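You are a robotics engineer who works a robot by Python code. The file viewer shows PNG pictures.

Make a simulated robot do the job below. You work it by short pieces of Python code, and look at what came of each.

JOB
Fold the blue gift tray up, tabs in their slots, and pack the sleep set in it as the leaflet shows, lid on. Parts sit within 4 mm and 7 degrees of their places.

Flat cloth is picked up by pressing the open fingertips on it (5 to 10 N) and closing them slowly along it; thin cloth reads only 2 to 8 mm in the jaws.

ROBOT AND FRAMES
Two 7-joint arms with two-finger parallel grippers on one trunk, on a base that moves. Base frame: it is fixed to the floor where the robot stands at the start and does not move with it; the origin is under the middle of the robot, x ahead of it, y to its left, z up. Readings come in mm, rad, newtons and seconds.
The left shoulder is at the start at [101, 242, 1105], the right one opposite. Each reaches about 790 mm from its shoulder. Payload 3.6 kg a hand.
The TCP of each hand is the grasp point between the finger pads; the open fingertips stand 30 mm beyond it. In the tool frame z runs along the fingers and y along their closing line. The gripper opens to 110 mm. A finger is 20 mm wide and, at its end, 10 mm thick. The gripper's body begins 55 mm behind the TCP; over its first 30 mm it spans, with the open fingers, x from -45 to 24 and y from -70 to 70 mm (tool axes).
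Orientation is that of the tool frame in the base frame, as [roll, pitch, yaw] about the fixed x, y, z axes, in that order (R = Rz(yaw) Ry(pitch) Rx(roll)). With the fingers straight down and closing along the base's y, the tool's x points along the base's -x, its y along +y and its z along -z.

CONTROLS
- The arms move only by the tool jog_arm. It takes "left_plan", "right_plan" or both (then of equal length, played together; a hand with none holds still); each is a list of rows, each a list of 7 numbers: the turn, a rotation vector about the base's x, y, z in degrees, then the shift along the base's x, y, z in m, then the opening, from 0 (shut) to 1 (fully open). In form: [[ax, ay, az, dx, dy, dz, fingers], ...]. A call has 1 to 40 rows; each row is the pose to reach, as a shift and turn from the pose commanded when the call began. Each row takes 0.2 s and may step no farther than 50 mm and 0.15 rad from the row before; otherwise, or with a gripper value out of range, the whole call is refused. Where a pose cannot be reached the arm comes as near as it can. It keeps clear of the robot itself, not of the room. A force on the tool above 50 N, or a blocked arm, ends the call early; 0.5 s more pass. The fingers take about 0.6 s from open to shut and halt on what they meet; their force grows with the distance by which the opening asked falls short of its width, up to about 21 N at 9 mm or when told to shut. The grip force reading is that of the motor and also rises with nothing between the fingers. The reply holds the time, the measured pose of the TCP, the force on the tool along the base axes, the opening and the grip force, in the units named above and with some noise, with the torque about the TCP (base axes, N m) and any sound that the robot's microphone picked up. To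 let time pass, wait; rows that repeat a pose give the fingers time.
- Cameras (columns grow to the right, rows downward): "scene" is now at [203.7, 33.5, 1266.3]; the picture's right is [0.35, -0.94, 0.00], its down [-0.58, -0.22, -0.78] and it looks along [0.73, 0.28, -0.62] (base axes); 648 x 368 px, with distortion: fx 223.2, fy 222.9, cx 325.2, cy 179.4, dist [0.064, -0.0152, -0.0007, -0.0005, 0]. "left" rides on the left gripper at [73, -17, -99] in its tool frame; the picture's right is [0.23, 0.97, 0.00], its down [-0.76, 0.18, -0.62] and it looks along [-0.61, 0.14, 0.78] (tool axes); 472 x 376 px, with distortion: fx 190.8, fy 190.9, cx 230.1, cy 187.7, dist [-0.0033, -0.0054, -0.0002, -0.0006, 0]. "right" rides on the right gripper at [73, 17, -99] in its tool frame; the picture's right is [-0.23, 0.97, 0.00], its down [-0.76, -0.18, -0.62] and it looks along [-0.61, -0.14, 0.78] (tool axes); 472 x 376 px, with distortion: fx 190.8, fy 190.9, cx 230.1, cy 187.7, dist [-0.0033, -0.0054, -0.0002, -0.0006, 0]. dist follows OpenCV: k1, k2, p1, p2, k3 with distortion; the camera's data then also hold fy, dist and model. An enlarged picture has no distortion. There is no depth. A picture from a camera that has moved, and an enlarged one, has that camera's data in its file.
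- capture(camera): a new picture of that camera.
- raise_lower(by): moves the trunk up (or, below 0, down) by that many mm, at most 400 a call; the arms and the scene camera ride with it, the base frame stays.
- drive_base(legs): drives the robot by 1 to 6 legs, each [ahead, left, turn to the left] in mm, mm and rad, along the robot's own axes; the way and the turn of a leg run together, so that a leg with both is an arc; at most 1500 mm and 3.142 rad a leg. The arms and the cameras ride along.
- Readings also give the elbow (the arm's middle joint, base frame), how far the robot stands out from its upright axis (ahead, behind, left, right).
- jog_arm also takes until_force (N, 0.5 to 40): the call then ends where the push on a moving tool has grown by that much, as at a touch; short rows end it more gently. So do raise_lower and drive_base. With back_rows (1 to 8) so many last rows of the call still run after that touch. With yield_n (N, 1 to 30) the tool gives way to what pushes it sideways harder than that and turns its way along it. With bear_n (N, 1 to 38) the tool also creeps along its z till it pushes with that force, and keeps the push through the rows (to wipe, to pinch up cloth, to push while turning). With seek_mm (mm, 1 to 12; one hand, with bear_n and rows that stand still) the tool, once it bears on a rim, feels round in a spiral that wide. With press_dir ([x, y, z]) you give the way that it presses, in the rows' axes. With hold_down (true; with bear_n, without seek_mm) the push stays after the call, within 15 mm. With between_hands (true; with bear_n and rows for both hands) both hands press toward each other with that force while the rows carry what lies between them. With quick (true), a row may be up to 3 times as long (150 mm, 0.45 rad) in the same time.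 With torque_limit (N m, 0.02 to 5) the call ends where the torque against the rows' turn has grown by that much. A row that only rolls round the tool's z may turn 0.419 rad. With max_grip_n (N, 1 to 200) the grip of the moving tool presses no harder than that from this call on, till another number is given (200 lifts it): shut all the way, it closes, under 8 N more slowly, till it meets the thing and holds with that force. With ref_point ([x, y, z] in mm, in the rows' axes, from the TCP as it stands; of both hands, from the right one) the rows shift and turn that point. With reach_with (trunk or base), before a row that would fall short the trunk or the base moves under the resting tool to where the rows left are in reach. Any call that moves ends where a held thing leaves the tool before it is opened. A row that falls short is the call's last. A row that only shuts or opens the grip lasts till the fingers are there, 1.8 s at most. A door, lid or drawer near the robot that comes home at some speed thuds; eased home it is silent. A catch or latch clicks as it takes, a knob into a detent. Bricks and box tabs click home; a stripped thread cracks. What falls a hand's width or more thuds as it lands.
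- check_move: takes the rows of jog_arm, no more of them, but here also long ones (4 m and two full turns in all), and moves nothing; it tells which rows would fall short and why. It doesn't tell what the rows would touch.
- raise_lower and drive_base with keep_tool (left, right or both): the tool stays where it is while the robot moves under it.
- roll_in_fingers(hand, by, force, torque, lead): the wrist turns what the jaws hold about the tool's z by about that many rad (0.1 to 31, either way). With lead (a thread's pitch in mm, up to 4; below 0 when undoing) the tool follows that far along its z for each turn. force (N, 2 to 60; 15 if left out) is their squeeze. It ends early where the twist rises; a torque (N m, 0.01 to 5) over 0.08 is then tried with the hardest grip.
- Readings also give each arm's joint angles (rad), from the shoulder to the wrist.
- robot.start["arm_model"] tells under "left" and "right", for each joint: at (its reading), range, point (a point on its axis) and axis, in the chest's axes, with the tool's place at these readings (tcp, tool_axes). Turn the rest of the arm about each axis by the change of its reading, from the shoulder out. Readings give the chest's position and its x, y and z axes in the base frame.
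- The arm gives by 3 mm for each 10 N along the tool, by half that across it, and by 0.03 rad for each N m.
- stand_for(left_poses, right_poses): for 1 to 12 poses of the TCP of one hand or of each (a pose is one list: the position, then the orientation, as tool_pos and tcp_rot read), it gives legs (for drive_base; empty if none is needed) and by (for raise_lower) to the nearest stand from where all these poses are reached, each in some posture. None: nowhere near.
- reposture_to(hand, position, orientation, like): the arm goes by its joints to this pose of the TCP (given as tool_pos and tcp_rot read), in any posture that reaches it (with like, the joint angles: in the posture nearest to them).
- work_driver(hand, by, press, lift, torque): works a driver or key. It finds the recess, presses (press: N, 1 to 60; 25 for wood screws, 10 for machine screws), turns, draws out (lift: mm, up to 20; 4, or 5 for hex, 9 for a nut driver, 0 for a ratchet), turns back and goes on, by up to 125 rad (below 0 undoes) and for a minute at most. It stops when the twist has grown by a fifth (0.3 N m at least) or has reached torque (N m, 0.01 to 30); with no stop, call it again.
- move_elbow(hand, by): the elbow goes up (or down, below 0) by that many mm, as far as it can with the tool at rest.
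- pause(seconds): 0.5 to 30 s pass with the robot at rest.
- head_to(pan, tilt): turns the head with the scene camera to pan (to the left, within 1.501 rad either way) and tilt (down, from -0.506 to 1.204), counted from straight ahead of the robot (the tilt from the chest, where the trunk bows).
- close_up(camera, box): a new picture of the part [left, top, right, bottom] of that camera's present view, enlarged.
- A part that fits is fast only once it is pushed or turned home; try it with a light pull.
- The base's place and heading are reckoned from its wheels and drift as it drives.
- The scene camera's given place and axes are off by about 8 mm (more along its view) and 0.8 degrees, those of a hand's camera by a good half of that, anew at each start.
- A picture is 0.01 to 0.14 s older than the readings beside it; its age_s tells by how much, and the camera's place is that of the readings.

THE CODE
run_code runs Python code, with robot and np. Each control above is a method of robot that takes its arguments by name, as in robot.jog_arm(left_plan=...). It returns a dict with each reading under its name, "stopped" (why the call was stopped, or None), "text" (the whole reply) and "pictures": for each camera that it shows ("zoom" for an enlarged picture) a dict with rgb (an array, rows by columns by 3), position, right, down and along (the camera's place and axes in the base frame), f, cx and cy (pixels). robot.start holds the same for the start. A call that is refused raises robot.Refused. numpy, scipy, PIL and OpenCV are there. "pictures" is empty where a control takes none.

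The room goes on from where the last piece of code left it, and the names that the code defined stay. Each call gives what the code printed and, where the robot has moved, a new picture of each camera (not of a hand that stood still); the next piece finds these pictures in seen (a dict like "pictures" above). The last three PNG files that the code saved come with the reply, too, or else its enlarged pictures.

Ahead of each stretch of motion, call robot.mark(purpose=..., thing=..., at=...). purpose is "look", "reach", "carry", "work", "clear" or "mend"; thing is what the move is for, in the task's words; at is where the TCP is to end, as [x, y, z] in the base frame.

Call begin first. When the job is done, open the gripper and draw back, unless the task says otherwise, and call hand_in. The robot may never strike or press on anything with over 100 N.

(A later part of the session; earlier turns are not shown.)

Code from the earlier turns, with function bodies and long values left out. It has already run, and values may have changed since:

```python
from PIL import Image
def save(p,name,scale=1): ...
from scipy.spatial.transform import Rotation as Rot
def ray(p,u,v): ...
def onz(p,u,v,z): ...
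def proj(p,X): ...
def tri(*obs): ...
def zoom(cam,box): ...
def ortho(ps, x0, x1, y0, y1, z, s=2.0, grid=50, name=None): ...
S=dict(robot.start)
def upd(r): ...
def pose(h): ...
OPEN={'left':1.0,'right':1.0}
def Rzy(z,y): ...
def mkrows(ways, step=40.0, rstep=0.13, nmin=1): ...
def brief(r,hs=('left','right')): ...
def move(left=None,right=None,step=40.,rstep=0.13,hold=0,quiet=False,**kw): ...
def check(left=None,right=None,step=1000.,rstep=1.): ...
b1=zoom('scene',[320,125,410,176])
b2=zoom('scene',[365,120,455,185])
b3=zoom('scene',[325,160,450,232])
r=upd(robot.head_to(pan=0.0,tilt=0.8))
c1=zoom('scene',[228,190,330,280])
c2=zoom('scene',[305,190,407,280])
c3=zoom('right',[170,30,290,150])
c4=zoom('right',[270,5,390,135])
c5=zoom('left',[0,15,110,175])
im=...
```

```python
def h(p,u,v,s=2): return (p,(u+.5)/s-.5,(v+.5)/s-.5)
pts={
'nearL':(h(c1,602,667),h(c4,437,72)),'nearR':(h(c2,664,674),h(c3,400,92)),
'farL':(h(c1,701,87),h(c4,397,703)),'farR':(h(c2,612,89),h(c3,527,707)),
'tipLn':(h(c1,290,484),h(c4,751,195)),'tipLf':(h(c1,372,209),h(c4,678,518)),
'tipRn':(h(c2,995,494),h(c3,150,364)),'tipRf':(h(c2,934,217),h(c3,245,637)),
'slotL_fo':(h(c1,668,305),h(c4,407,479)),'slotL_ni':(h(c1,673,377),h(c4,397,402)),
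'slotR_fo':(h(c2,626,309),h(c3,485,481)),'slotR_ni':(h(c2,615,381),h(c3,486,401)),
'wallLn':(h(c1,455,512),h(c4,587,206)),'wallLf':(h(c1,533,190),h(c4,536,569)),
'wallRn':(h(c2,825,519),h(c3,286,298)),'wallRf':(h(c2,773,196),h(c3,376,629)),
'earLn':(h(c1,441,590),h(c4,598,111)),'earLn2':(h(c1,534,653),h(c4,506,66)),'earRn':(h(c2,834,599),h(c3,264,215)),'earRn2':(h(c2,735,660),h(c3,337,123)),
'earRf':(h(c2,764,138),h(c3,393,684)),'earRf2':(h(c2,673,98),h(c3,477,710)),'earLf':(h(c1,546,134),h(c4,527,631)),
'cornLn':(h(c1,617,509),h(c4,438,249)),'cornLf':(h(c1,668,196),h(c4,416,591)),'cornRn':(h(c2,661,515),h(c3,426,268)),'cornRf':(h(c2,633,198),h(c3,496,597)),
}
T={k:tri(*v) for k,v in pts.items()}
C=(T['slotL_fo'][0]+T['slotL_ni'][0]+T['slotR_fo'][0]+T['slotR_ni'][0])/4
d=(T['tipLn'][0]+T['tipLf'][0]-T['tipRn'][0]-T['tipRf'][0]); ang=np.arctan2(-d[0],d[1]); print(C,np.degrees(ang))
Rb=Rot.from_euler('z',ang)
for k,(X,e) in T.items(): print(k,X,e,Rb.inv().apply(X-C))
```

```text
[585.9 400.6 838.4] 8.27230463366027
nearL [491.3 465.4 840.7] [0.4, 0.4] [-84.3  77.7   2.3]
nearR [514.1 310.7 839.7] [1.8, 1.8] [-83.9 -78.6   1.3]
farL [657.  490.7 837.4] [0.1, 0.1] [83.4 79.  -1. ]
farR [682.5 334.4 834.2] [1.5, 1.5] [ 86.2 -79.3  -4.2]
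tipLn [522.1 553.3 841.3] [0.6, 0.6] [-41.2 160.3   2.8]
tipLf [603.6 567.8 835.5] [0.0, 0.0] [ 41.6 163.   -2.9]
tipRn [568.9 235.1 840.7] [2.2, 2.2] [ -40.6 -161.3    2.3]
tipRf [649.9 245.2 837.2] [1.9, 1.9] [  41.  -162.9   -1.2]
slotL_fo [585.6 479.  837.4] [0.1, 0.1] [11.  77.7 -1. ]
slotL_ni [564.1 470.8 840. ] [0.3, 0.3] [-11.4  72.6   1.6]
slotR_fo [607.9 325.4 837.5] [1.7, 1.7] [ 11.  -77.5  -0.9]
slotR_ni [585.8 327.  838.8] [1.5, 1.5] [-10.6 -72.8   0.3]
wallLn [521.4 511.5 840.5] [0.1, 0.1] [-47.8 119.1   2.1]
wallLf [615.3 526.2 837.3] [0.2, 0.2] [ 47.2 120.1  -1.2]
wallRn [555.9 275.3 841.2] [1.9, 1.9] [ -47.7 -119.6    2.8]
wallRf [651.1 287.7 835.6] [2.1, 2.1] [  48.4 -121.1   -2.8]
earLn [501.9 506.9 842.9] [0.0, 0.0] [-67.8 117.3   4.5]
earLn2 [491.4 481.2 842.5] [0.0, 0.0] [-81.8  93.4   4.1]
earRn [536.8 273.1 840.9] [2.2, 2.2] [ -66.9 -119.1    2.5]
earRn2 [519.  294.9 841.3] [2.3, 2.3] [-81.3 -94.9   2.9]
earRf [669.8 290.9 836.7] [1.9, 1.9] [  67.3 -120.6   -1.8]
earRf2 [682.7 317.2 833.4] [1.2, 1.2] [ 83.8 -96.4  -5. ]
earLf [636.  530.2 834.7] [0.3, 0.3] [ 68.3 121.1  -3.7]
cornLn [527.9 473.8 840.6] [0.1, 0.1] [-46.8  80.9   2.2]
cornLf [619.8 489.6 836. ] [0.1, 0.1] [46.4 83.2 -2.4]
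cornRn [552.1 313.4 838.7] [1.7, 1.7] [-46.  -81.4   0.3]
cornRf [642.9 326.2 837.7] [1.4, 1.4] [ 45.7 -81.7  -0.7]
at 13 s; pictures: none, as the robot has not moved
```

```python
f1=zoom('scene',[300,60,460,160]); f2=zoom('right',[290,125,350,185]); f3=zoom('right',[125,160,185,220]); f4=zoom('scene',[300,110,350,155]); f5=zoom('scene',[400,110,450,155])
def cat(ps,name,s=1):
    ims=[Image.fromarray(np.asarray(p['rgb'] if isinstance(p,dict) else p)) for p in ps]
    ims=[i.resize((int(i.width*s),int(i.height*s)),Image.LANCZOS) for i in ims]
    o=Image.new('RGB',(sum(i.width for i in ims),max(i.height for i in ims)));x=0
    for i in ims: o.paste(i,(x,0));x+=i.width
    o.save(name)
def gam(p,g=0.6): return (255*(np.asarray(p['rgb'])/255.)**g).astype(np.uint8)
cat([gam(f4),gam(f5)],'f45.png');cat([gam(f2),gam(f3)],'f23.png',1.3); cat([gam(f1)],'f1.png',1.6)
```

```text
at 13 s; pictures: f45.png, f23.png, f1.png
```

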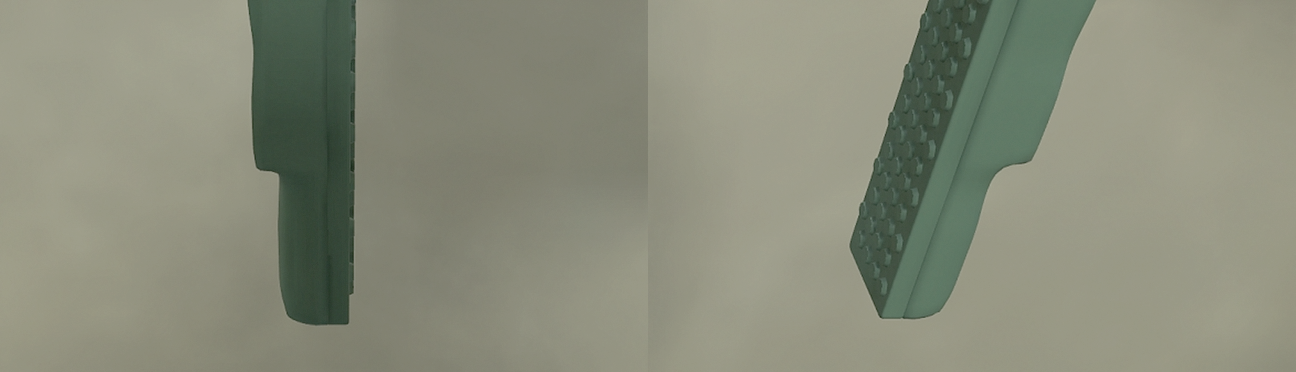

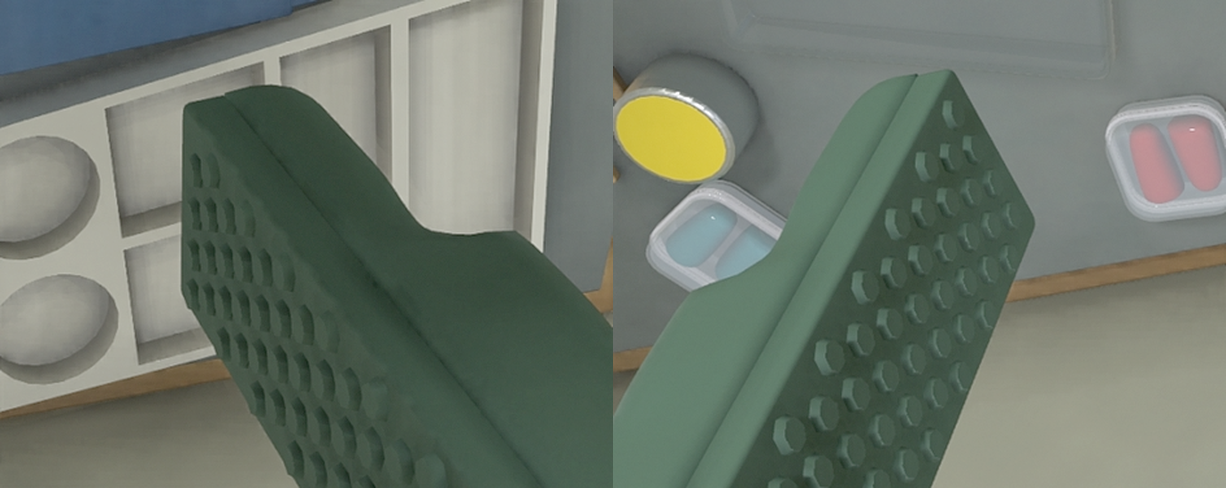

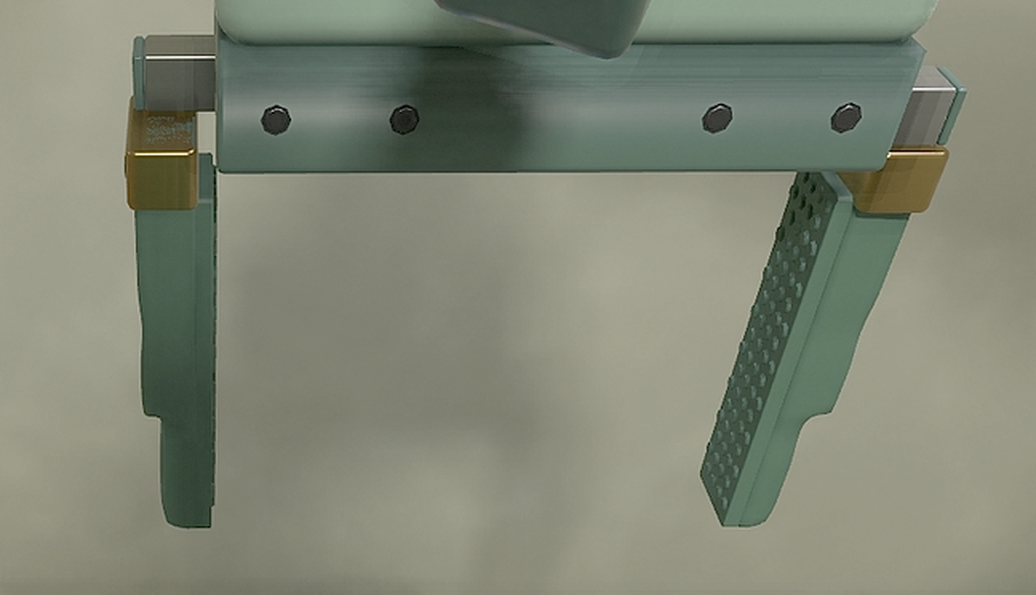

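```python
BC=np.array([585.9,400.6,836.0]); BA=np.radians(8.27)
def RB(): return Rot.from_euler('z',BA)
def W(u,v,z): return BC+RB().apply([u,v,z])
def B(X): return RB().inv().apply(np.asarray(X,float)-BC)
def ori(yaw=0,tv=0,tu=0):
    # yaw: CCW from the default hand (camera toward the robot, closing along v); tv: top leans to +v; tu: top leans to +u (deg)
    return RB()*Rot.from_euler('y',tu,degrees=True)*Rot.from_euler('x',-tv,degrees=True)*Rot.from_euler('z',yaw,degrees=True)*Rot.from_euler('xyz',[np.pi,0,np.pi])
def tcp(pt,R,off=(0,0,30)): return W(*pt)-R.apply(off)
RLh=ori(-90,28); RRf=ori(90)
print(np.round((RB().inv()*RLh).as_matrix(),2),np.round((RB().inv()*RRf).as_matrix(),2))
print(S['left_joint angles'],S['right_joint angles'])
check(left=[(tcp((0,20,60),RLh),RLh,20),(tcp((0,20,0),RLh),RLh,20)],step=60,rstep=.2)
check(right=[(tcp((-35,-50,60),RRf),RRf,110),(tcp((-35,-50,0),RRf),RRf,110),(tcp((40,-50,0),RRf),RRf,110)],step=60,rstep=.2)
```

```text
[[ 0.   1.   0. ]
 [ 0.9  0.  -0.5]
 [-0.5  0.  -0.9]] [[-0. -1. -0.]
 [-1.  0.  0.]
 [ 0.  0. -1.]]
[0.344, 2.142, 0.131, 1.831, 2.861, -2.021, 0.963] [2.41, 0.389, -1.681, 1.751, -1.63, 1.955, -2.442]
every row is in reach
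right hand would fall short: row 5, 6, 7, 8, 9, 10, 11 (row 5: joint 7 at its end (1 is at the shoulder); short by 17.0 mm and 0.157 rad; another posture of the arm reaches the last pose; with reach_with the robot looks for a place from which the rows are in reach)
at 13 s; pictures: scene
```

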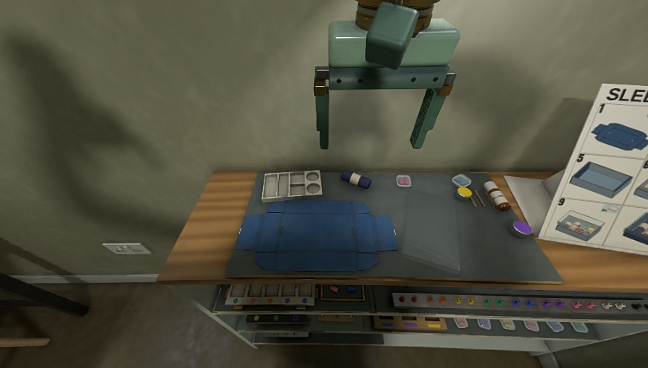

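```python
from scipy.optimize import least_squares
AM=robot.start['arm_model']
def fk(hd,q,full=False):
    m=AM[hd]; R=np.eye(3); t=np.zeros(3); pts=[]
    for i in range(7):
        a=np.array(m['axis'][i]);a=a/np.linalg.norm(a); p=np.array(m['point'][i]); pts.append(R@p+t)
        Ri=Rot.from_rotvec(a*(q[i]-m['at'][i])).as_matrix()
        t=R@(p-Ri@p)+t; R=R@Ri
    Ca=np.array(S['chest axes']).T; cp=np.array(S['chest position'])
    P=Ca@(R@np.array(m['tcp'])+t)+cp; M=Ca@R@np.array(m['tool_axes']).T
    if full: return P,M,[Ca@p+cp for p in pts]
    return P,M
for hd in('left','right'):
    P,M=fk(hd,S[hd+'_joint angles']); print(P,S[hd+'_tool_pos'],np.degrees((Rot.from_matrix(M)*pose(hd)[1].inv()).magnitude()))
def ik(hd,P,R,q0,w=0.5):
    rg=np.array(AM[hd]['range']); q0=np.clip(q0,rg[:,0]+1e-3,rg[:,1]-1e-3)
    def f(q):
        p,M=fk(hd,q); return np.r_[p-P,200*(Rot.from_matrix(M)*R.inv()).as_rotvec(),w*(q-q0)]
    s=least_squares(f,q0,bounds=(rg[:,0],rg[:,1]),max_nfev=60); return s.x,np.linalg.norm(s.fun[:6])
rng=np.random.default_rng(0)
np.set_printoptions(precision=2,suppress=True,linewidth=160)
P=tcp((-35,-50,60),RRf); rg=np.array(AM['right']['range'])
q,e=ik('right',P,RRf,np.array(S['right_joint angles']));print('near',q,e,B(fk('right',q,True)[2][3]))
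sol=[]
for i in range(50):
    q,e=ik('right',P,RRf,rng.uniform(rg[:,0],rg[:,1]))
    if e<1: sol.append(q)
for q in sorted(sol,key=lambda q:np.abs(q-S['right_joint angles']).sum())[:25]: print(q,B(fk('right',q,True)[2][3]).round())
```

```text
[ 457.   812.8 1128. ] [457.3, 813.0, 1128.4] 0.1327742499035528
[ 580.4  323.6 1108.3] [580.9, 323.5, 1108.2] 0.16200600519146602
near [ 2.58  0.07 -2.32  2.18 -1.57  0.75 -3.  ] 49.71411099589549 [-114.7  -258.15  473.93]
[ 2.08  0.32 -1.83  1.97 -1.85  1.57  2.7 ] [ -56. -331.  347.]
[ 1.72  0.35 -1.45  1.97 -2.31  2.08  2.49] [ -48. -337.  247.]
[ 1.44  0.28 -1.16  1.97 -2.86  2.61  2.09] [ -59. -317.  172.]
[ 1.44  0.28 -1.16  1.97 -2.86  2.61  2.09] [ -59. -317.  172.]
[ 2.68 -0.08 -2.47  1.97 -0.81  0.76  2.48] [-138. -217.  493.]
[ 2.39  0.19 -2.15  1.97  2.33 -1.16  0.23] [ -84. -294.  428.]
[ 1.96  0.35 -1.7   1.97  2.21 -1.74  0.58] [ -51. -337.  312.]
[ 1.8   0.35 -1.54  1.97  2.23 -1.95  0.69] [ -48. -339.  271.]
[ 1.7   0.35 -1.43  1.97  2.25 -2.1   0.77] [ -48. -337.  244.]
[ 1.63  0.34 -1.36  1.97  2.27 -2.22  0.84] [ -50. -334.  225.]
[ 1.37  0.24 -1.08  1.97  2.59 -2.86  1.29] [ -64. -308.  151.]
at 13 s; pictures: none, as the robot has not moved
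```

```python
RRf=ori(-90); RLh=ori(-90,28)
ph=tcp((0,62,0),RLh)
check(left=[(tcp((0,62,40),RLh),RLh,20),(ph,RLh,20),(ph,RLh,20),(ph,RLh,20),(ph,RLh,20)],
      right=[(tcp((-35,-40,40),RRf),RRf,110),(tcp((-35,-40,0),RRf),RRf,110),(tcp((30,-40,25),RRf),RRf,110),(tcp((45,-45,0),RRf),RRf,90),(tcp((0,-45,25),RRf),RRf,40)],step=60,rstep=.2)
q=np.array(S['right_joint angles'])
for pt,R in [((-35,-40,0),RRf),((45,-45,0),RRf)]:
    q,e=ik('right',tcp(pt,R),R,q); print(q,e,[B(a).round() for a in fk('right',q,True)[2][3:]])
q=np.array(S['left_joint angles']);q,e=ik('left',ph,RLh,q); print(q,e,[B(a).round() for a in fk('left',q,True)[2][3:]])
print('insert near corners',B(onz(*h(c1,510,101),836)),B(onz(*h(c1,1004,62),836)), 'far edge',B(onz(*h(c1,1004,88),838)))
```

```text
every row is in reach
[ 1.68  0.32 -1.61  1.93 -2.3   1.87 -0.54] 0.004142814478409153 [array([ -48., -329.,  232.]), array([ -24., -236.,  226.]), array([-35., -40., 220.]), array([-35., -40., 165.])]
[ 1.71  0.29 -1.61  1.63 -2.23  1.83 -0.79] 0.0009484080072763824 [array([ -45., -319.,  240.]), array([   3., -236.,  232.]), array([ 45., -45., 220.]), array([ 45., -45., 165.])]
[-1.01  2.49  0.91  2.02  2.06 -0.69 -0.31] 0.004222815427945199 [array([-104.,  395.,  336.]), array([-51., 327., 292.]), array([  0., 165., 194.]), array([  0., 139., 146.])]
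insert near corners [ 78.72 132.9    0.  ] [94.55 -7.61  0.  ] far edge [83.3  -7.86  2.  ]
at 13 s; pictures: scene
```

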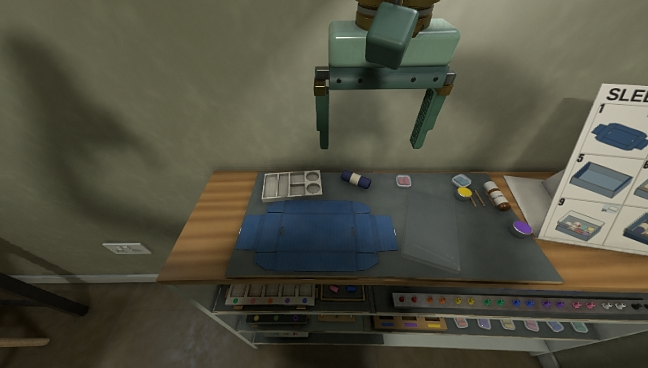

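```python
K={}
K['s_ins']=zoom('scene',[245,160,345,215]); K['s_roll']=zoom('scene',[330,155,430,210]); K['s_right']=zoom('scene',[440,165,545,240]); K['s_lid']=zoom('scene',[370,175,490,280])
K['r_ins']=zoom('right',[268,110,358,182]); K['r_roll']=zoom('right',[170,135,265,205]); K['r_right']=zoom('right',[52,128,148,204]); K['r_lid']=zoom('right',[85,65,205,180]); K['l_ins']=zoom('left',[0,105,100,185])
cat([K['s_ins'],K['s_roll']],'k1.png',1.4); cat([K['s_right'],gam(K['s_lid'],.8)],'k2.png',1.4); cat([K['r_right'],K['r_roll'],K['r_lid']],'k3.png',1.3)
```

```text
at 13 s; pictures: k1.png, k2.png, k3.png
```

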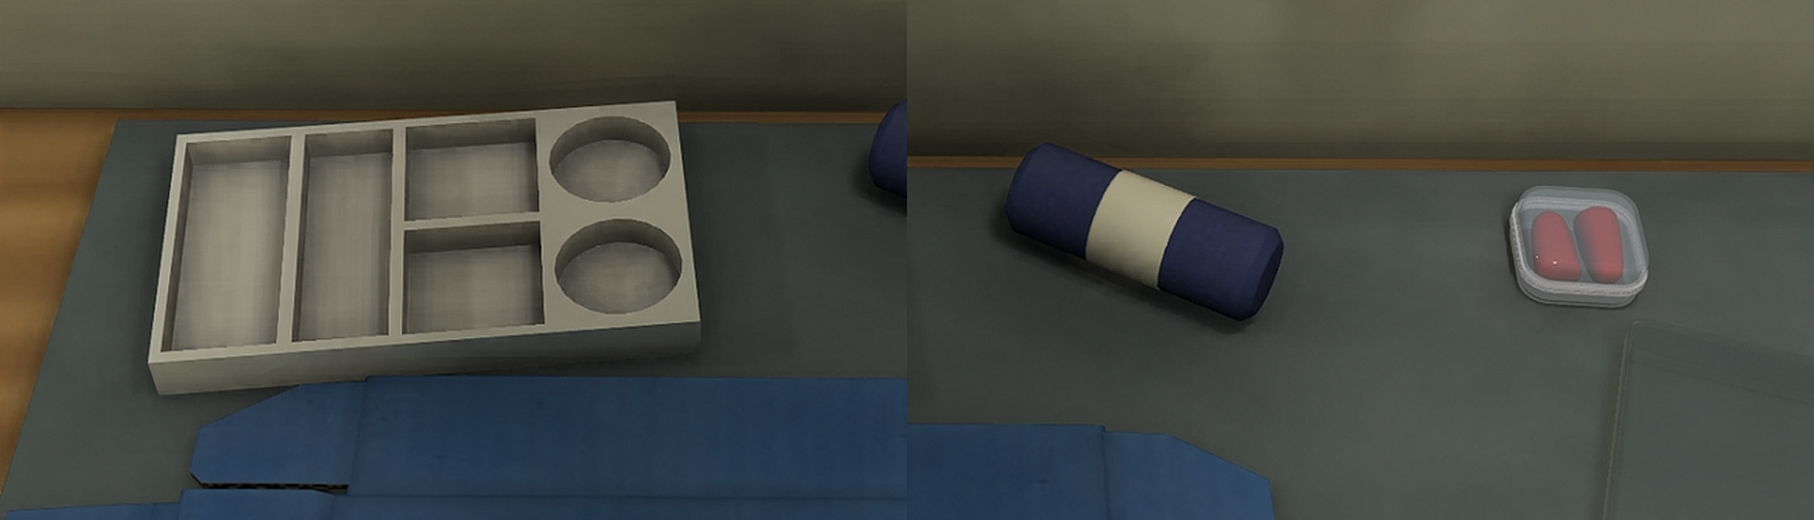

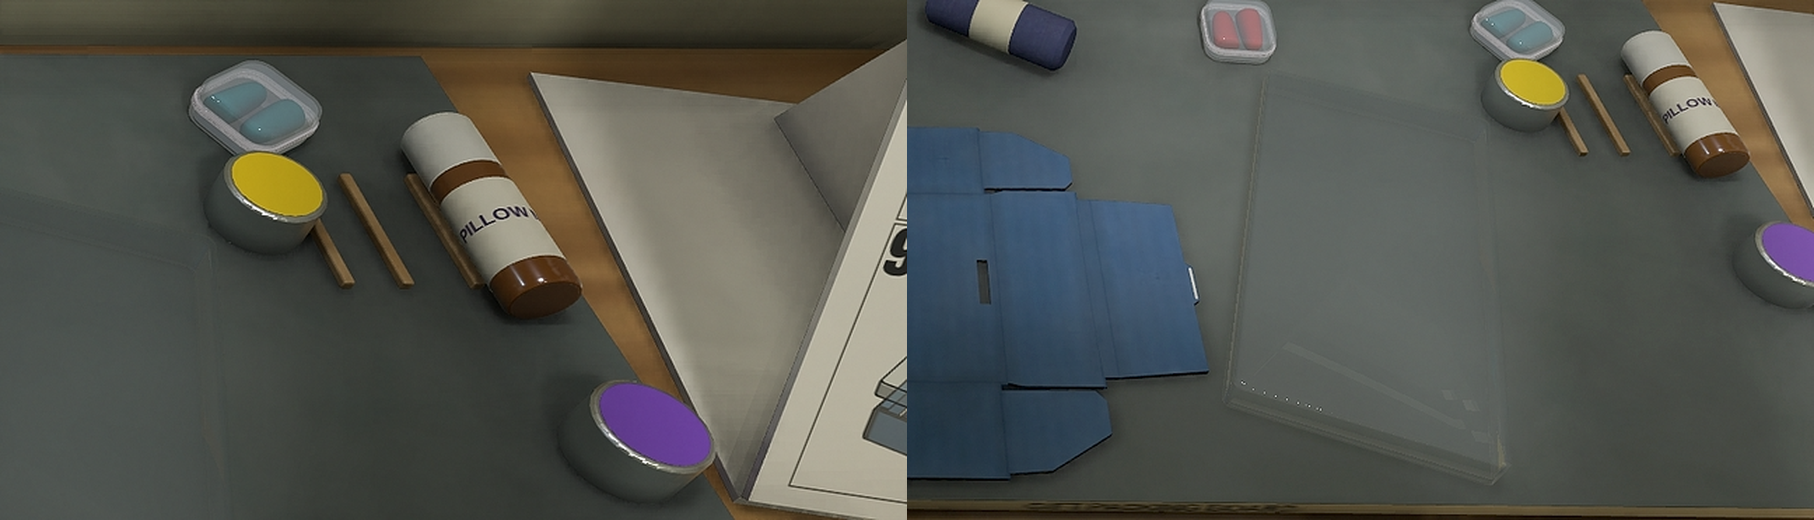

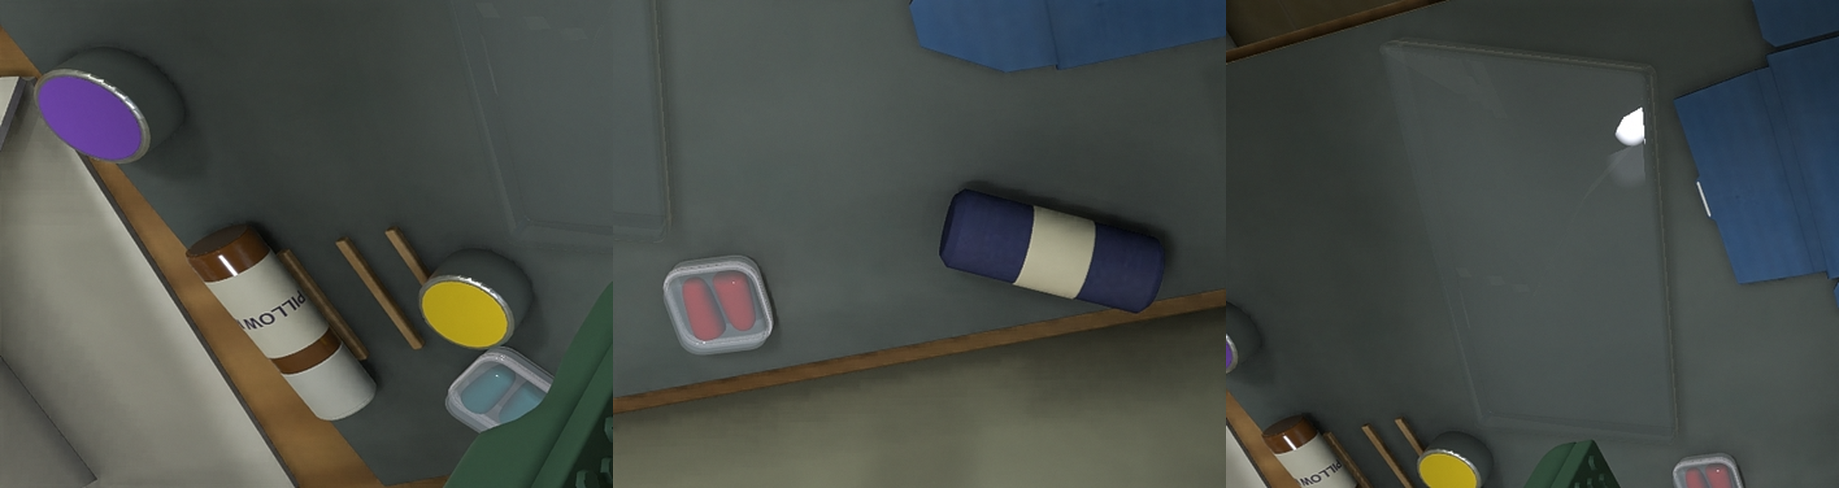

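```python
robot.mark(purpose='reach',thing='blue gift tray: floor and near long wall',at=list(tcp((-35,-42,30),RRf)))
r=move(left=[(tcp((0,75,30),RLh),RLh,20)],right=[(tcp((-35,-42,30),RRf),RRf,110)],step=35)
print(S['chest position'],S['left_joint angles'],S['right_joint angles'])
```

```text
t=16.2 stopped=None
  left p=[573.  488.3 891.9] rot=[-179.9   28.    98.4] F=[0.1 0.  0.5] T=[-0.02, 0.03, -0.01] w=20.3 g=0.0
  right p=[557.1 352.4 896.6] rot=[-179.9   -0.1   98.2] F=[ 0.  -0.4  0.1] T=[-0.02, -0.02, -0.03] w=109.7 g=0.0
  left joints allow a turn about the tool's z of: [2.793, -3.491] | right joints allow a turn about the tool's z of: [4.014, -2.618]
[219.2, 327.5, 1109.1] [-0.976, 2.41, 0.972, 2.056, 2.135, -0.808, -0.305] [1.929, 0.314, -1.763, 1.957, -2.012, 1.658, -0.435]
at 16 s; pictures: scene, right, left
```

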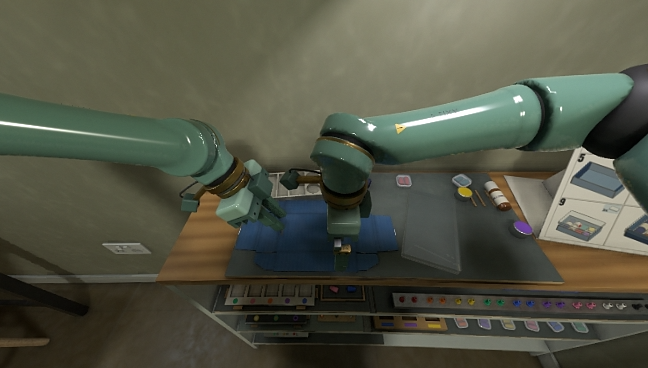

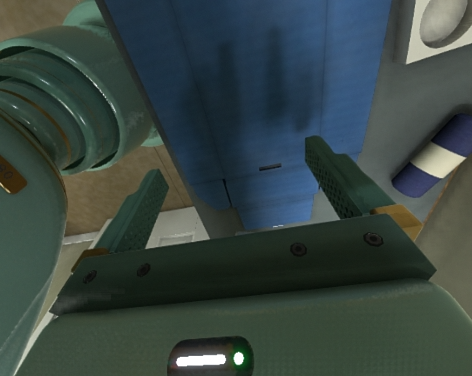

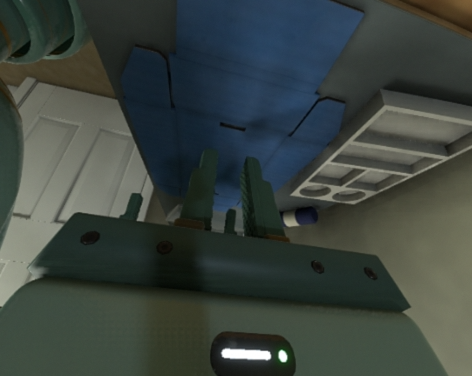

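```python
S2=dict(S)
d1=zoom('left',[110,30,290,175]); d2=zoom('left',[215,0,395,145]); d3=zoom('right',[135,115,335,245]); d4=zoom('scene',[310,230,385,280]); d5=zoom('scene',[240,195,315,245]); d6=zoom('right',[330,0,472,113])
cat([gam(d1,.7),gam(d2,.7)],'d12.png',2); cat([gam(d3,.7),gam(d6,.7)],'d3.png',2); cat([gam(d4,.7),gam(d5,.7)],'d45.png',1.5)
```

```text
at 16 s; pictures: d12.png, d3.png, d45.png
```

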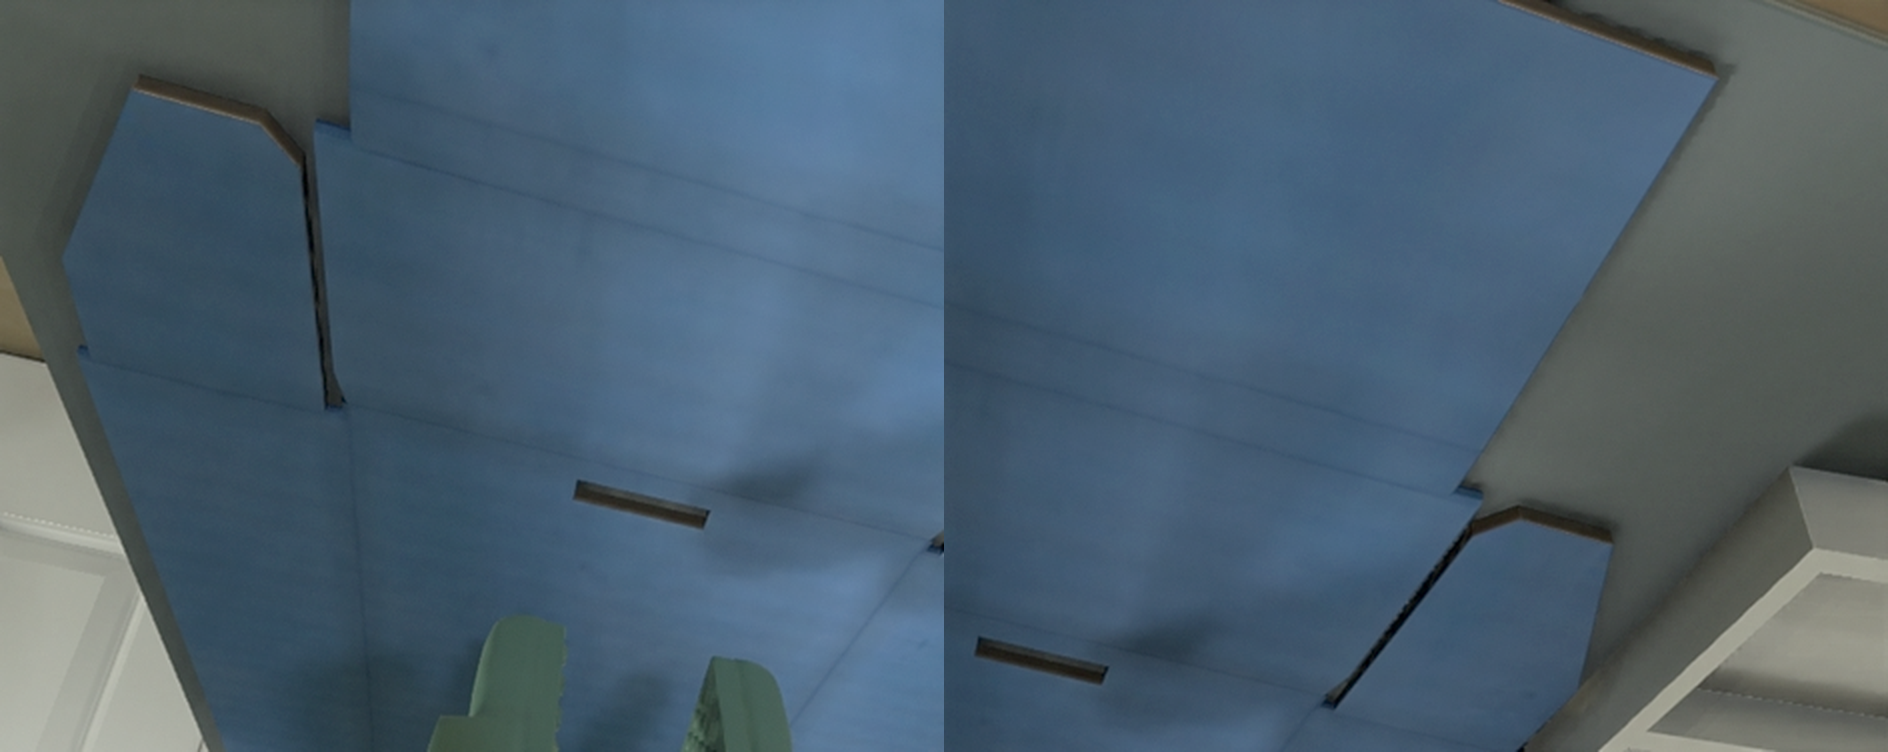

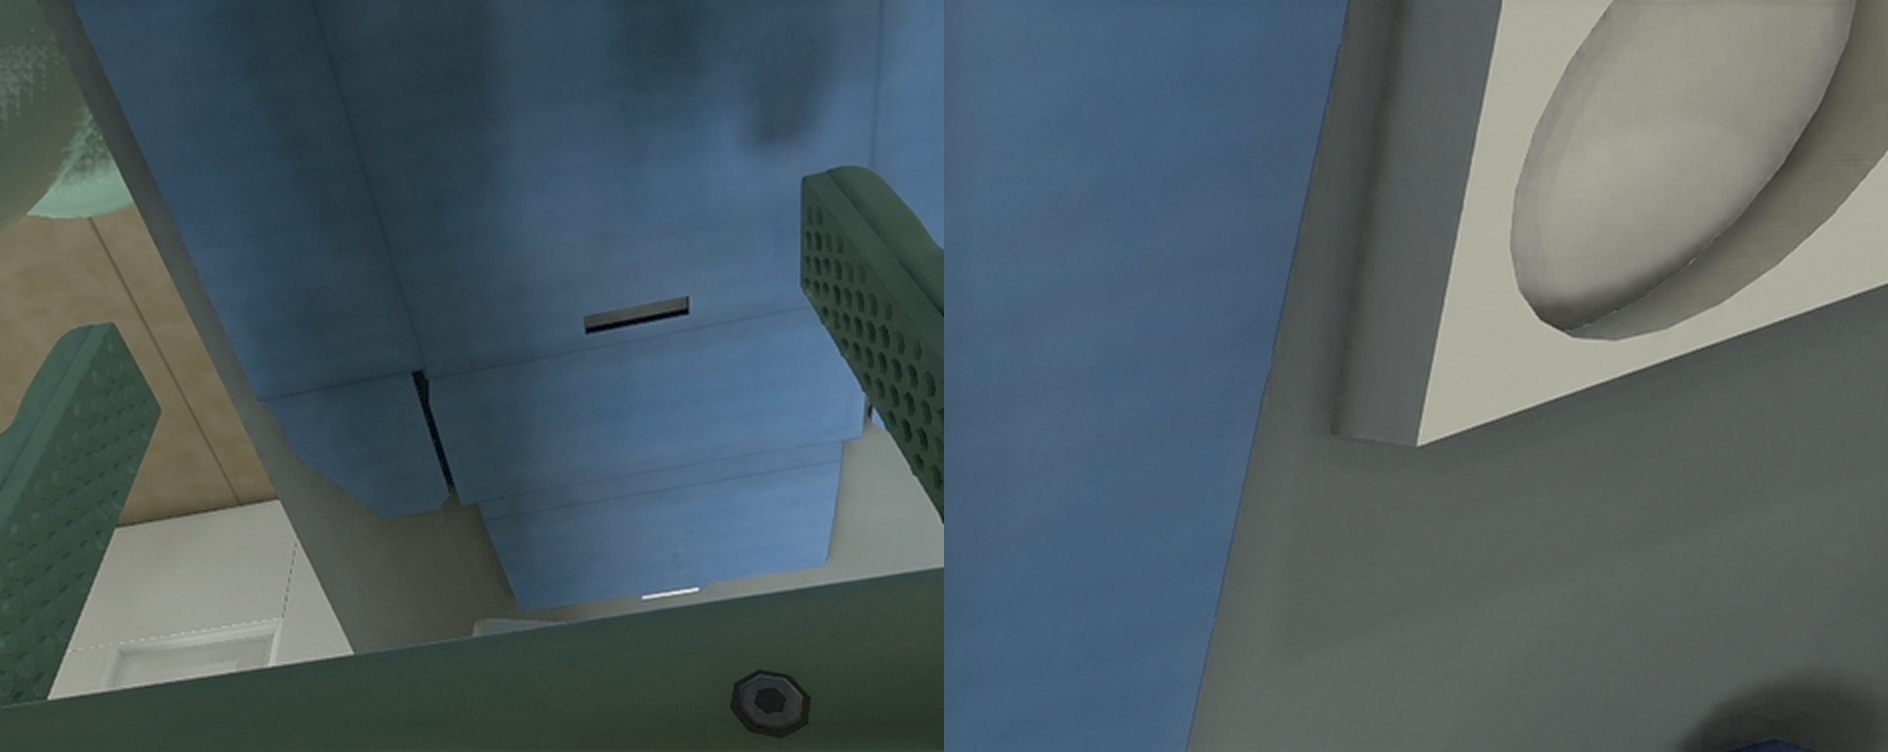

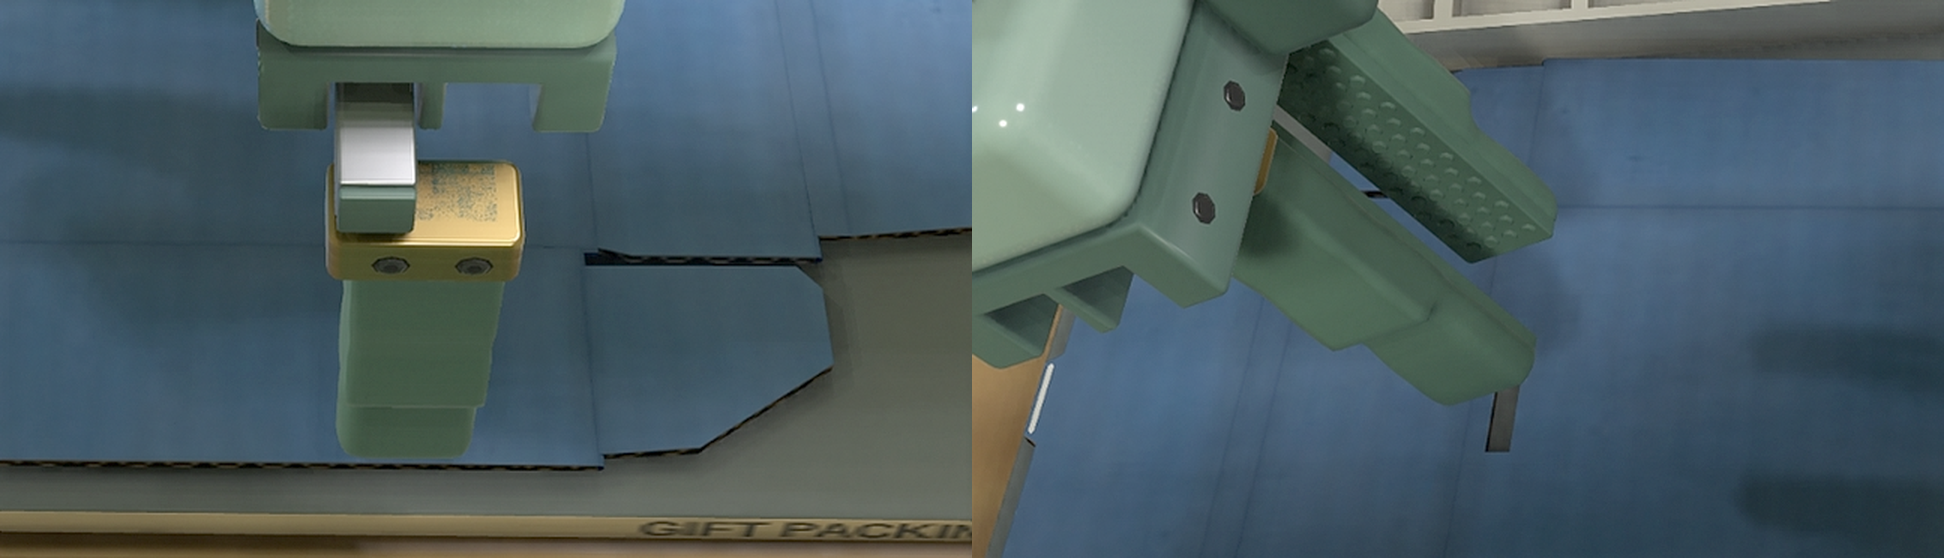

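```python
def camM(p): return np.stack([p['right'],p['down'],p['along']],1)
# nominal mounts
MNT={}
for hd,p in (('left',d1),('right',d3)):
    P=np.array(S2[hd+'_tool_pos']);R=Rot.from_euler('xyz',S2[hd+'_tcp_rot']).as_matrix()
    MNT[hd]=(R.T@(p['position']-P),R.T@camM(p)); print(hd,MNT[hd][0])
def toolof(hd,p):
    R=camM(p)@MNT[hd][1].T; return p['position']-R@MNT[hd][0],R
ERR={'scene':np.zeros(6),'left':np.zeros(6),'right':np.zeros(6)}
def fix(p,cam,E=None):
    e=(ERR if E is None else E)[cam]; M=camM(p); q=dict(p)
    q['position']=p['position']+M@e[:3]; M2=M@Rot.from_rotvec(np.radians(e[3:])).as_matrix()
    q['right'],q['down'],q['along']=M2[:,0],M2[:,1],M2[:,2]; return q
names=['a','Lw','b','c','e','eu','t','tu','s1','s2','su','e1u','e1v','e2u','e2v','pad']
D0=np.array([46.3,84.5,79,82,120,48,162,41.2,72.7,77.6,11,67.5,120,82.5,95,0.6])
def bp(k,D):
    d=dict(zip(names,D))
    if k.startswith('slot'):
        sv=1 if k[4]=='L' else -1; su=1 if k[6]=='f' else -1
        return su*d['su'],sv*(d['s2'] if k[7]=='o' else d['s1'])
    if k[:4]=='near': return -d['Lw'],d['b']*(1 if k[-1]=='L' else -1)
    if k[:3]=='far': return d['Lw'],d['b']*(1 if k[-1]=='L' else -1)
    two=k.endswith('2'); kk=k.rstrip('2'); sv=1 if kk[-2]=='L' else -1; su=1 if kk[-1]=='f' else -1
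    u,v={'tip':(d['tu'],d['t']),'wall':(d['eu'],d['e']),'corn':(d['a'],d['c']),'ear':(d['e2u'],d['e2v']) if two else (d['e1u'],d['e1v'])}[kk[:-2]]
    return su*u,sv*v
OB=[]
for k,(o1,o2) in pts.items(): OB+= [(k,'scene',o1),(k,'right',o2)]
for k,u,v in [('slotL_ni',573,499),('slotL_fi',705,528),('slotL_no',579,480),('slotL_fo',710,510),('wallLn',315,133),('nearL',80,355),('earLn',133,89),('earLn2',63,260),('cornLn',346,404)]: OB.append((k,'left',h(d1,u,v)))
for k,u,v in [('tipLf',774,78),('wallLf',538,502),('earLf',669,545)]: OB.append((k,'left',h(d2,u,v)))
for k,u,v in [('slotR_ni',583,317),('slotR_fi',688,296),('slotR_no',586,334),('slotR_fo',690,314),('nearR',258,401),('cornRn',428,376),('wallRn',462,506),('wallRf',862,437),('tipRn',522,611),('tipRf',827,562),('earRn',385,517),('earRn2',295,450)]: OB.append((k,'right',h(d3,u,v)))
TR1=toolof('right',c3);TR2=toolof('right',d3);TL2=toolof('left',d1)
FB=[(TR2,109.7,10,-1,'right',h(d3,113,323)),(TR2,109.7,-10,-1,'right',h(d3,162,411)),(TR2,109.7,10,1,'right',h(d3,803,177)),(TR2,109.7,-10,1,'right',h(d3,801,290)),
(TL2,20.3,10,1,'left',h(d1,711,657)),(TL2,20.3,10,-1,'left',h(d1,565,626)),
(TR1,109.7,10,1,'scene',h(f4,349,324,1)),(TR1,109.7,10,-1,'scene',h(f5,233,318,1)),(TR1,109.7,-10,-1,'scene',h(f5,202,246,1)),
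(TL2,20.3,10,1,'scene',h(d5,501,263,1.5)),(TL2,20.3,-10,1,'scene',h(d5,581,236,1.5))]
def perp(p,cam,u,v,X,E):
    q=fix(p,cam,E); return (proj(q,X)[0]-[u,v])/q['f']*np.linalg.norm(X-q['position'])
def res(x):
    E={'scene':x[:6],'left':x[6:12],'right':x[12:18]}; pz=x[18:22]; D=x[22:]; out=[]
    for k,cam,(p,u,v) in OB:
        X=pz[:3]+Rot.from_euler('z',pz[3],degrees=True).apply([*bp(k,D),0]); out+=list(perp(p,cam,u,v,X,E)/0.5)
    for (P,R),w,fx,sy,cam,(p,u,v) in FB:
        out+=list(perp(p,cam,u,v,P+R@np.array([fx,sy*(w/2+D[-1]),30]),E)/0.5)
    out+=list(x[:6]/[5,5,8,.6,.6,.6])+list(x[6:12]/[3,3,4,.4,.4,.4])+list(x[12:18]/[3,3,4,.4,.4,.4])+[(D[-1]-.6)/.5]
    return np.array(out)
x0=np.r_[np.zeros(18),585.9,400.6,838,8.27,D0]
s=least_squares(res,x0,loss='soft_l1'); x=s.x
print(x[:18].reshape(3,6),x[18:22],dict(zip(names,x[22:].round(1))),np.sqrt(np.mean(s.fun**2)))
print((s.fun[2*len(OB):2*len(OB)+2*len(FB)]*.5).reshape(-1,2).T)
print(np.sqrt(np.diag(np.linalg.inv(s.jac.T@s.jac)))[18:22])
```

```text
left [ 73.03 -18.49 -98.73]
right [ 73.1   16.92 -97.98]
[[  2.11  -2.31 -11.74  -0.57  -0.23   0.24]
 [  2.21  -2.44  -0.69   0.31  -0.26   0.17]
 [ -1.43  -3.67  -0.41   0.08   0.28   0.25]] [583.2  401.89 832.     8.19] {'a': np.float64(46.6), 'Lw': np.float64(85.1), 'b': np.float64(80.6), 'c': np.float64(83.6), 'e': np.float64(123.0), 'eu': np.float64(47.9), 't': np.float64(166.0), 'tu': np.float64(41.0), 's1': np.float64(74.8), 's2': np.float64(79.3), 'su': np.float64(10.9), 'e1u': np.float64(67.6), 'e1v': np.float64(122.4), 'e2u': np.float64(82.4), 'e2v': np.float64(97.4), 'pad': np.float64(0.7)} 0.7588951219175649
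[[-0.29  0.05 -0.36 -0.28  0.57  0.61  0.13  0.26 -0.1  -0.85  0.28]
 [-0.08  0.61 -0.18 -0.11 -0.36 -0.26  0.29 -0.15 -0.84 -0.06 -0.21]]
[0.24 0.3  0.47 0.15]
at 16 s; pictures: none, as the robot has not moved
```

```python
ERR={'scene':x[:6].copy(),'left':x[6:12].copy(),'right':x[12:18].copy()}
BC=np.array([583.2,401.9,830.0]); BA=np.radians(8.19)
RLh=ori(-90,28); RRf=ori(-90,0,-1.6)
def tip(hd,off=(0,0,30)):
    p,R=pose(hd); return B(p+R.apply(off))
NP=(0,-55,30)
robot.mark(purpose='reach',thing='blue gift tray: floor and near long wall',at=list(tcp((-88.5,-45,0),RRf,NP)))
r=move(left=[(tcp((0,60,10),RLh),RLh,None)],right=[(tcp((-88.5,-45,4),RRf,NP),RRf,None)],step=14)
robot.mark(purpose='work',thing='blue gift tray: hold the floor down',at=list(tcp((0,60,6),RLh)))
r=upd(robot.jog_arm(left_plan=[[0,0,0,0,0,0,OPEN['left']]]*6,bear_n=18,press_dir=[0,0,-1],hold_down=True)); brief(r)
print(tip('left',(10,0,30)),tip('right',NP))
```

```text
t=17.2 stopped=None
  left p=[571.8 474.9 865.8] rot=[-179.7   28.2   97.9] F=[1.3 0.  0. ] T=[-0.02, -0.03, 0.0] w=20.3 g=0.2
  right p=[555.7 353.2 863. ] rot=[178.4   0.1  98.3] F=[ 0.1  0.4 -0.1] T=[-0.04, 0.04, -0.03] w=109.7 g=0.0
  left joints allow a turn about the tool's z of: [2.793, -3.316] | right joints allow a turn about the tool's z of: [3.84, -2.618]
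t=18.5 stopped=None
  left p=[571.7 474.1 863.6] rot=[-180.    28.2   97.9] F=[-2.1  0.6 15.9] T=[-0.03, 0.08, -0.01] w=20.4 g=0.1
  right p=[555.1 352.8 864.6] rot=[178.3   0.   98.3] F=[-0.1 -0.3  0. ] T=[0.0, 0.01, 0.02] w=109.7 g=0.1
  left joints allow a turn about the tool's z of: [2.793, -3.316]
[-1.14 67.74  2.43] [-88.9  -44.66   2.99]
at 19 s; pictures: scene, right, left
```

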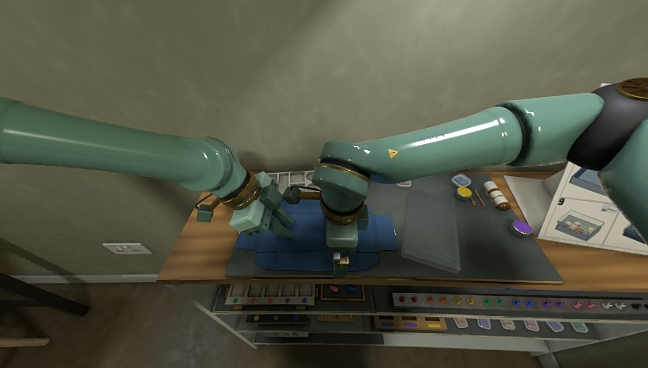

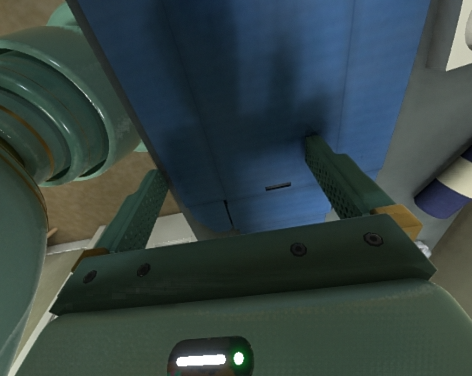

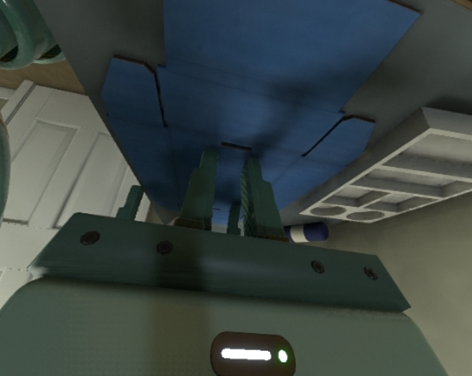

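```python
def rel(hd,d,n=1,hold=0,o=None,quiet=False,**kw):
    dw=RB().apply(d)/1000; o0=OPEN[hd]; o1=o0 if o is None else o/110
    rows=[[0,0,0,*map(float,dw*(i+1)/n),float(o0+(o1-o0)*(i+1)/n)] for i in range(n)]; rows+=[rows[-1]]*hold
    r=upd(robot.jog_arm(**{hd+'_plan':rows},**kw)); OPEN[hd]=o1
    if not quiet: brief(r)
    return r
def FBf(hd): return RB().inv().apply(S[hd+'_ft_force'])
robot.mark(purpose='reach',thing='near long wall',at=list(tcp((-88.5,-45,0),RRf,NP)))
r=rel('right',(0,0,-5),7,until_force=1.5)
print(tip('right',NP),tip('right',(0,55,30)),FBf('right'))
g1=zoom('right',[125,140,200,200]); g2=zoom('scene',[315,245,370,280]); g3=zoom('left',[105,165,165,225])
cat([gam(g1,.6),gam(g2,.6),gam(g3,.6)],'g.png',1.1)
```

```text
t=20.2 stopped=stopped in row 6 (right hand): the force on the tool changed by as much as was asked; the commanded pose now lies on the row's line, as far along as the tool got
  left p=[571.7 474.1 863.6] rot=[179.9  28.3  97.9] F=[-2.3  1.8 17.9] T=[-0.05, 0.09, 0.01] w=20.4 g=0.1
  right p=[553.6 353.1 862. ] rot=[178.3   0.   98.3] F=[-0.3  0.   0.5] T=[-0.02, 0.02, -0.04] w=109.7 g=0.1
  right joints allow a turn about the tool's z of: [3.84, -2.618] | stopped in row 6 (right hand): the force on the tool changed by as much as was asked; the commanded pose now lies on the row's line, as far along as the tool got
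[-90.34 -44.15   0.39] [ 19.61 -44.02   3.64] [-0.3   0.04  0.5 ]
at 20 s; pictures: scene, g.png
```

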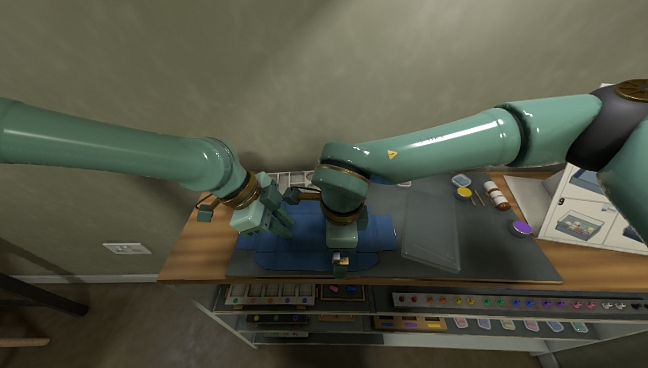

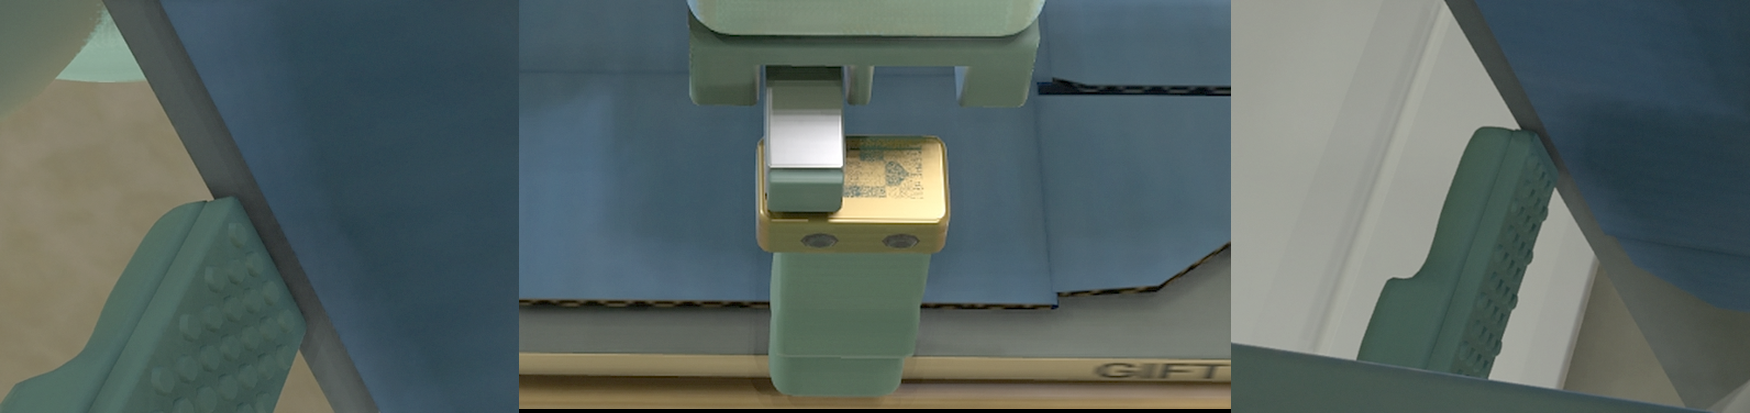

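```python
robot.mark(purpose='work',thing='near long wall: fold up',at=list(tcp((-84,-45,0.4),RRf,NP)))
r=rel('right',(9,0,0),10,until_force=3.0)
print(tip('right',NP),tip('right',(0,55,30)),FBf('right'),FBf('left'))
g1=zoom('right',[125,140,200,200]); g3=zoom('left',[105,165,165,225])
cat([gam(g1,.6),gam(g3,.6)],'g.png',1.3)
```

```text
t=22.1 stopped=stopped in row 7 (right hand): the force on the tool changed by as much as was asked; the commanded pose now lies on the row's line, as far along as the tool got
  left p=[571.8 474.1 863.6] rot=[179.9  28.3  98. ] F=[-1.   0.8 17.3] T=[-0.05, 0.04, 0.0] w=20.4 g=0.0
  right p=[558.1 354.9 861.8] rot=[178.3   0.   98.3] F=[ 1.   0.3 -0.3] T=[0.03, 0.02, 0.03] w=109.7 g=0.1
  right joints allow a turn about the tool's z of: [3.84, -2.618] | stopped in row 7 (right hand): the force on the tool changed by as much as was asked; the commanded pose now lies on the row's line, as far along as the tool got
[-85.63 -43.01   0.19] [ 24.32 -42.87   3.44] [ 1.03  0.15 -0.3 ] [-0.88  0.93 17.3 ]
at 22 s; pictures: scene, right, g.png
```

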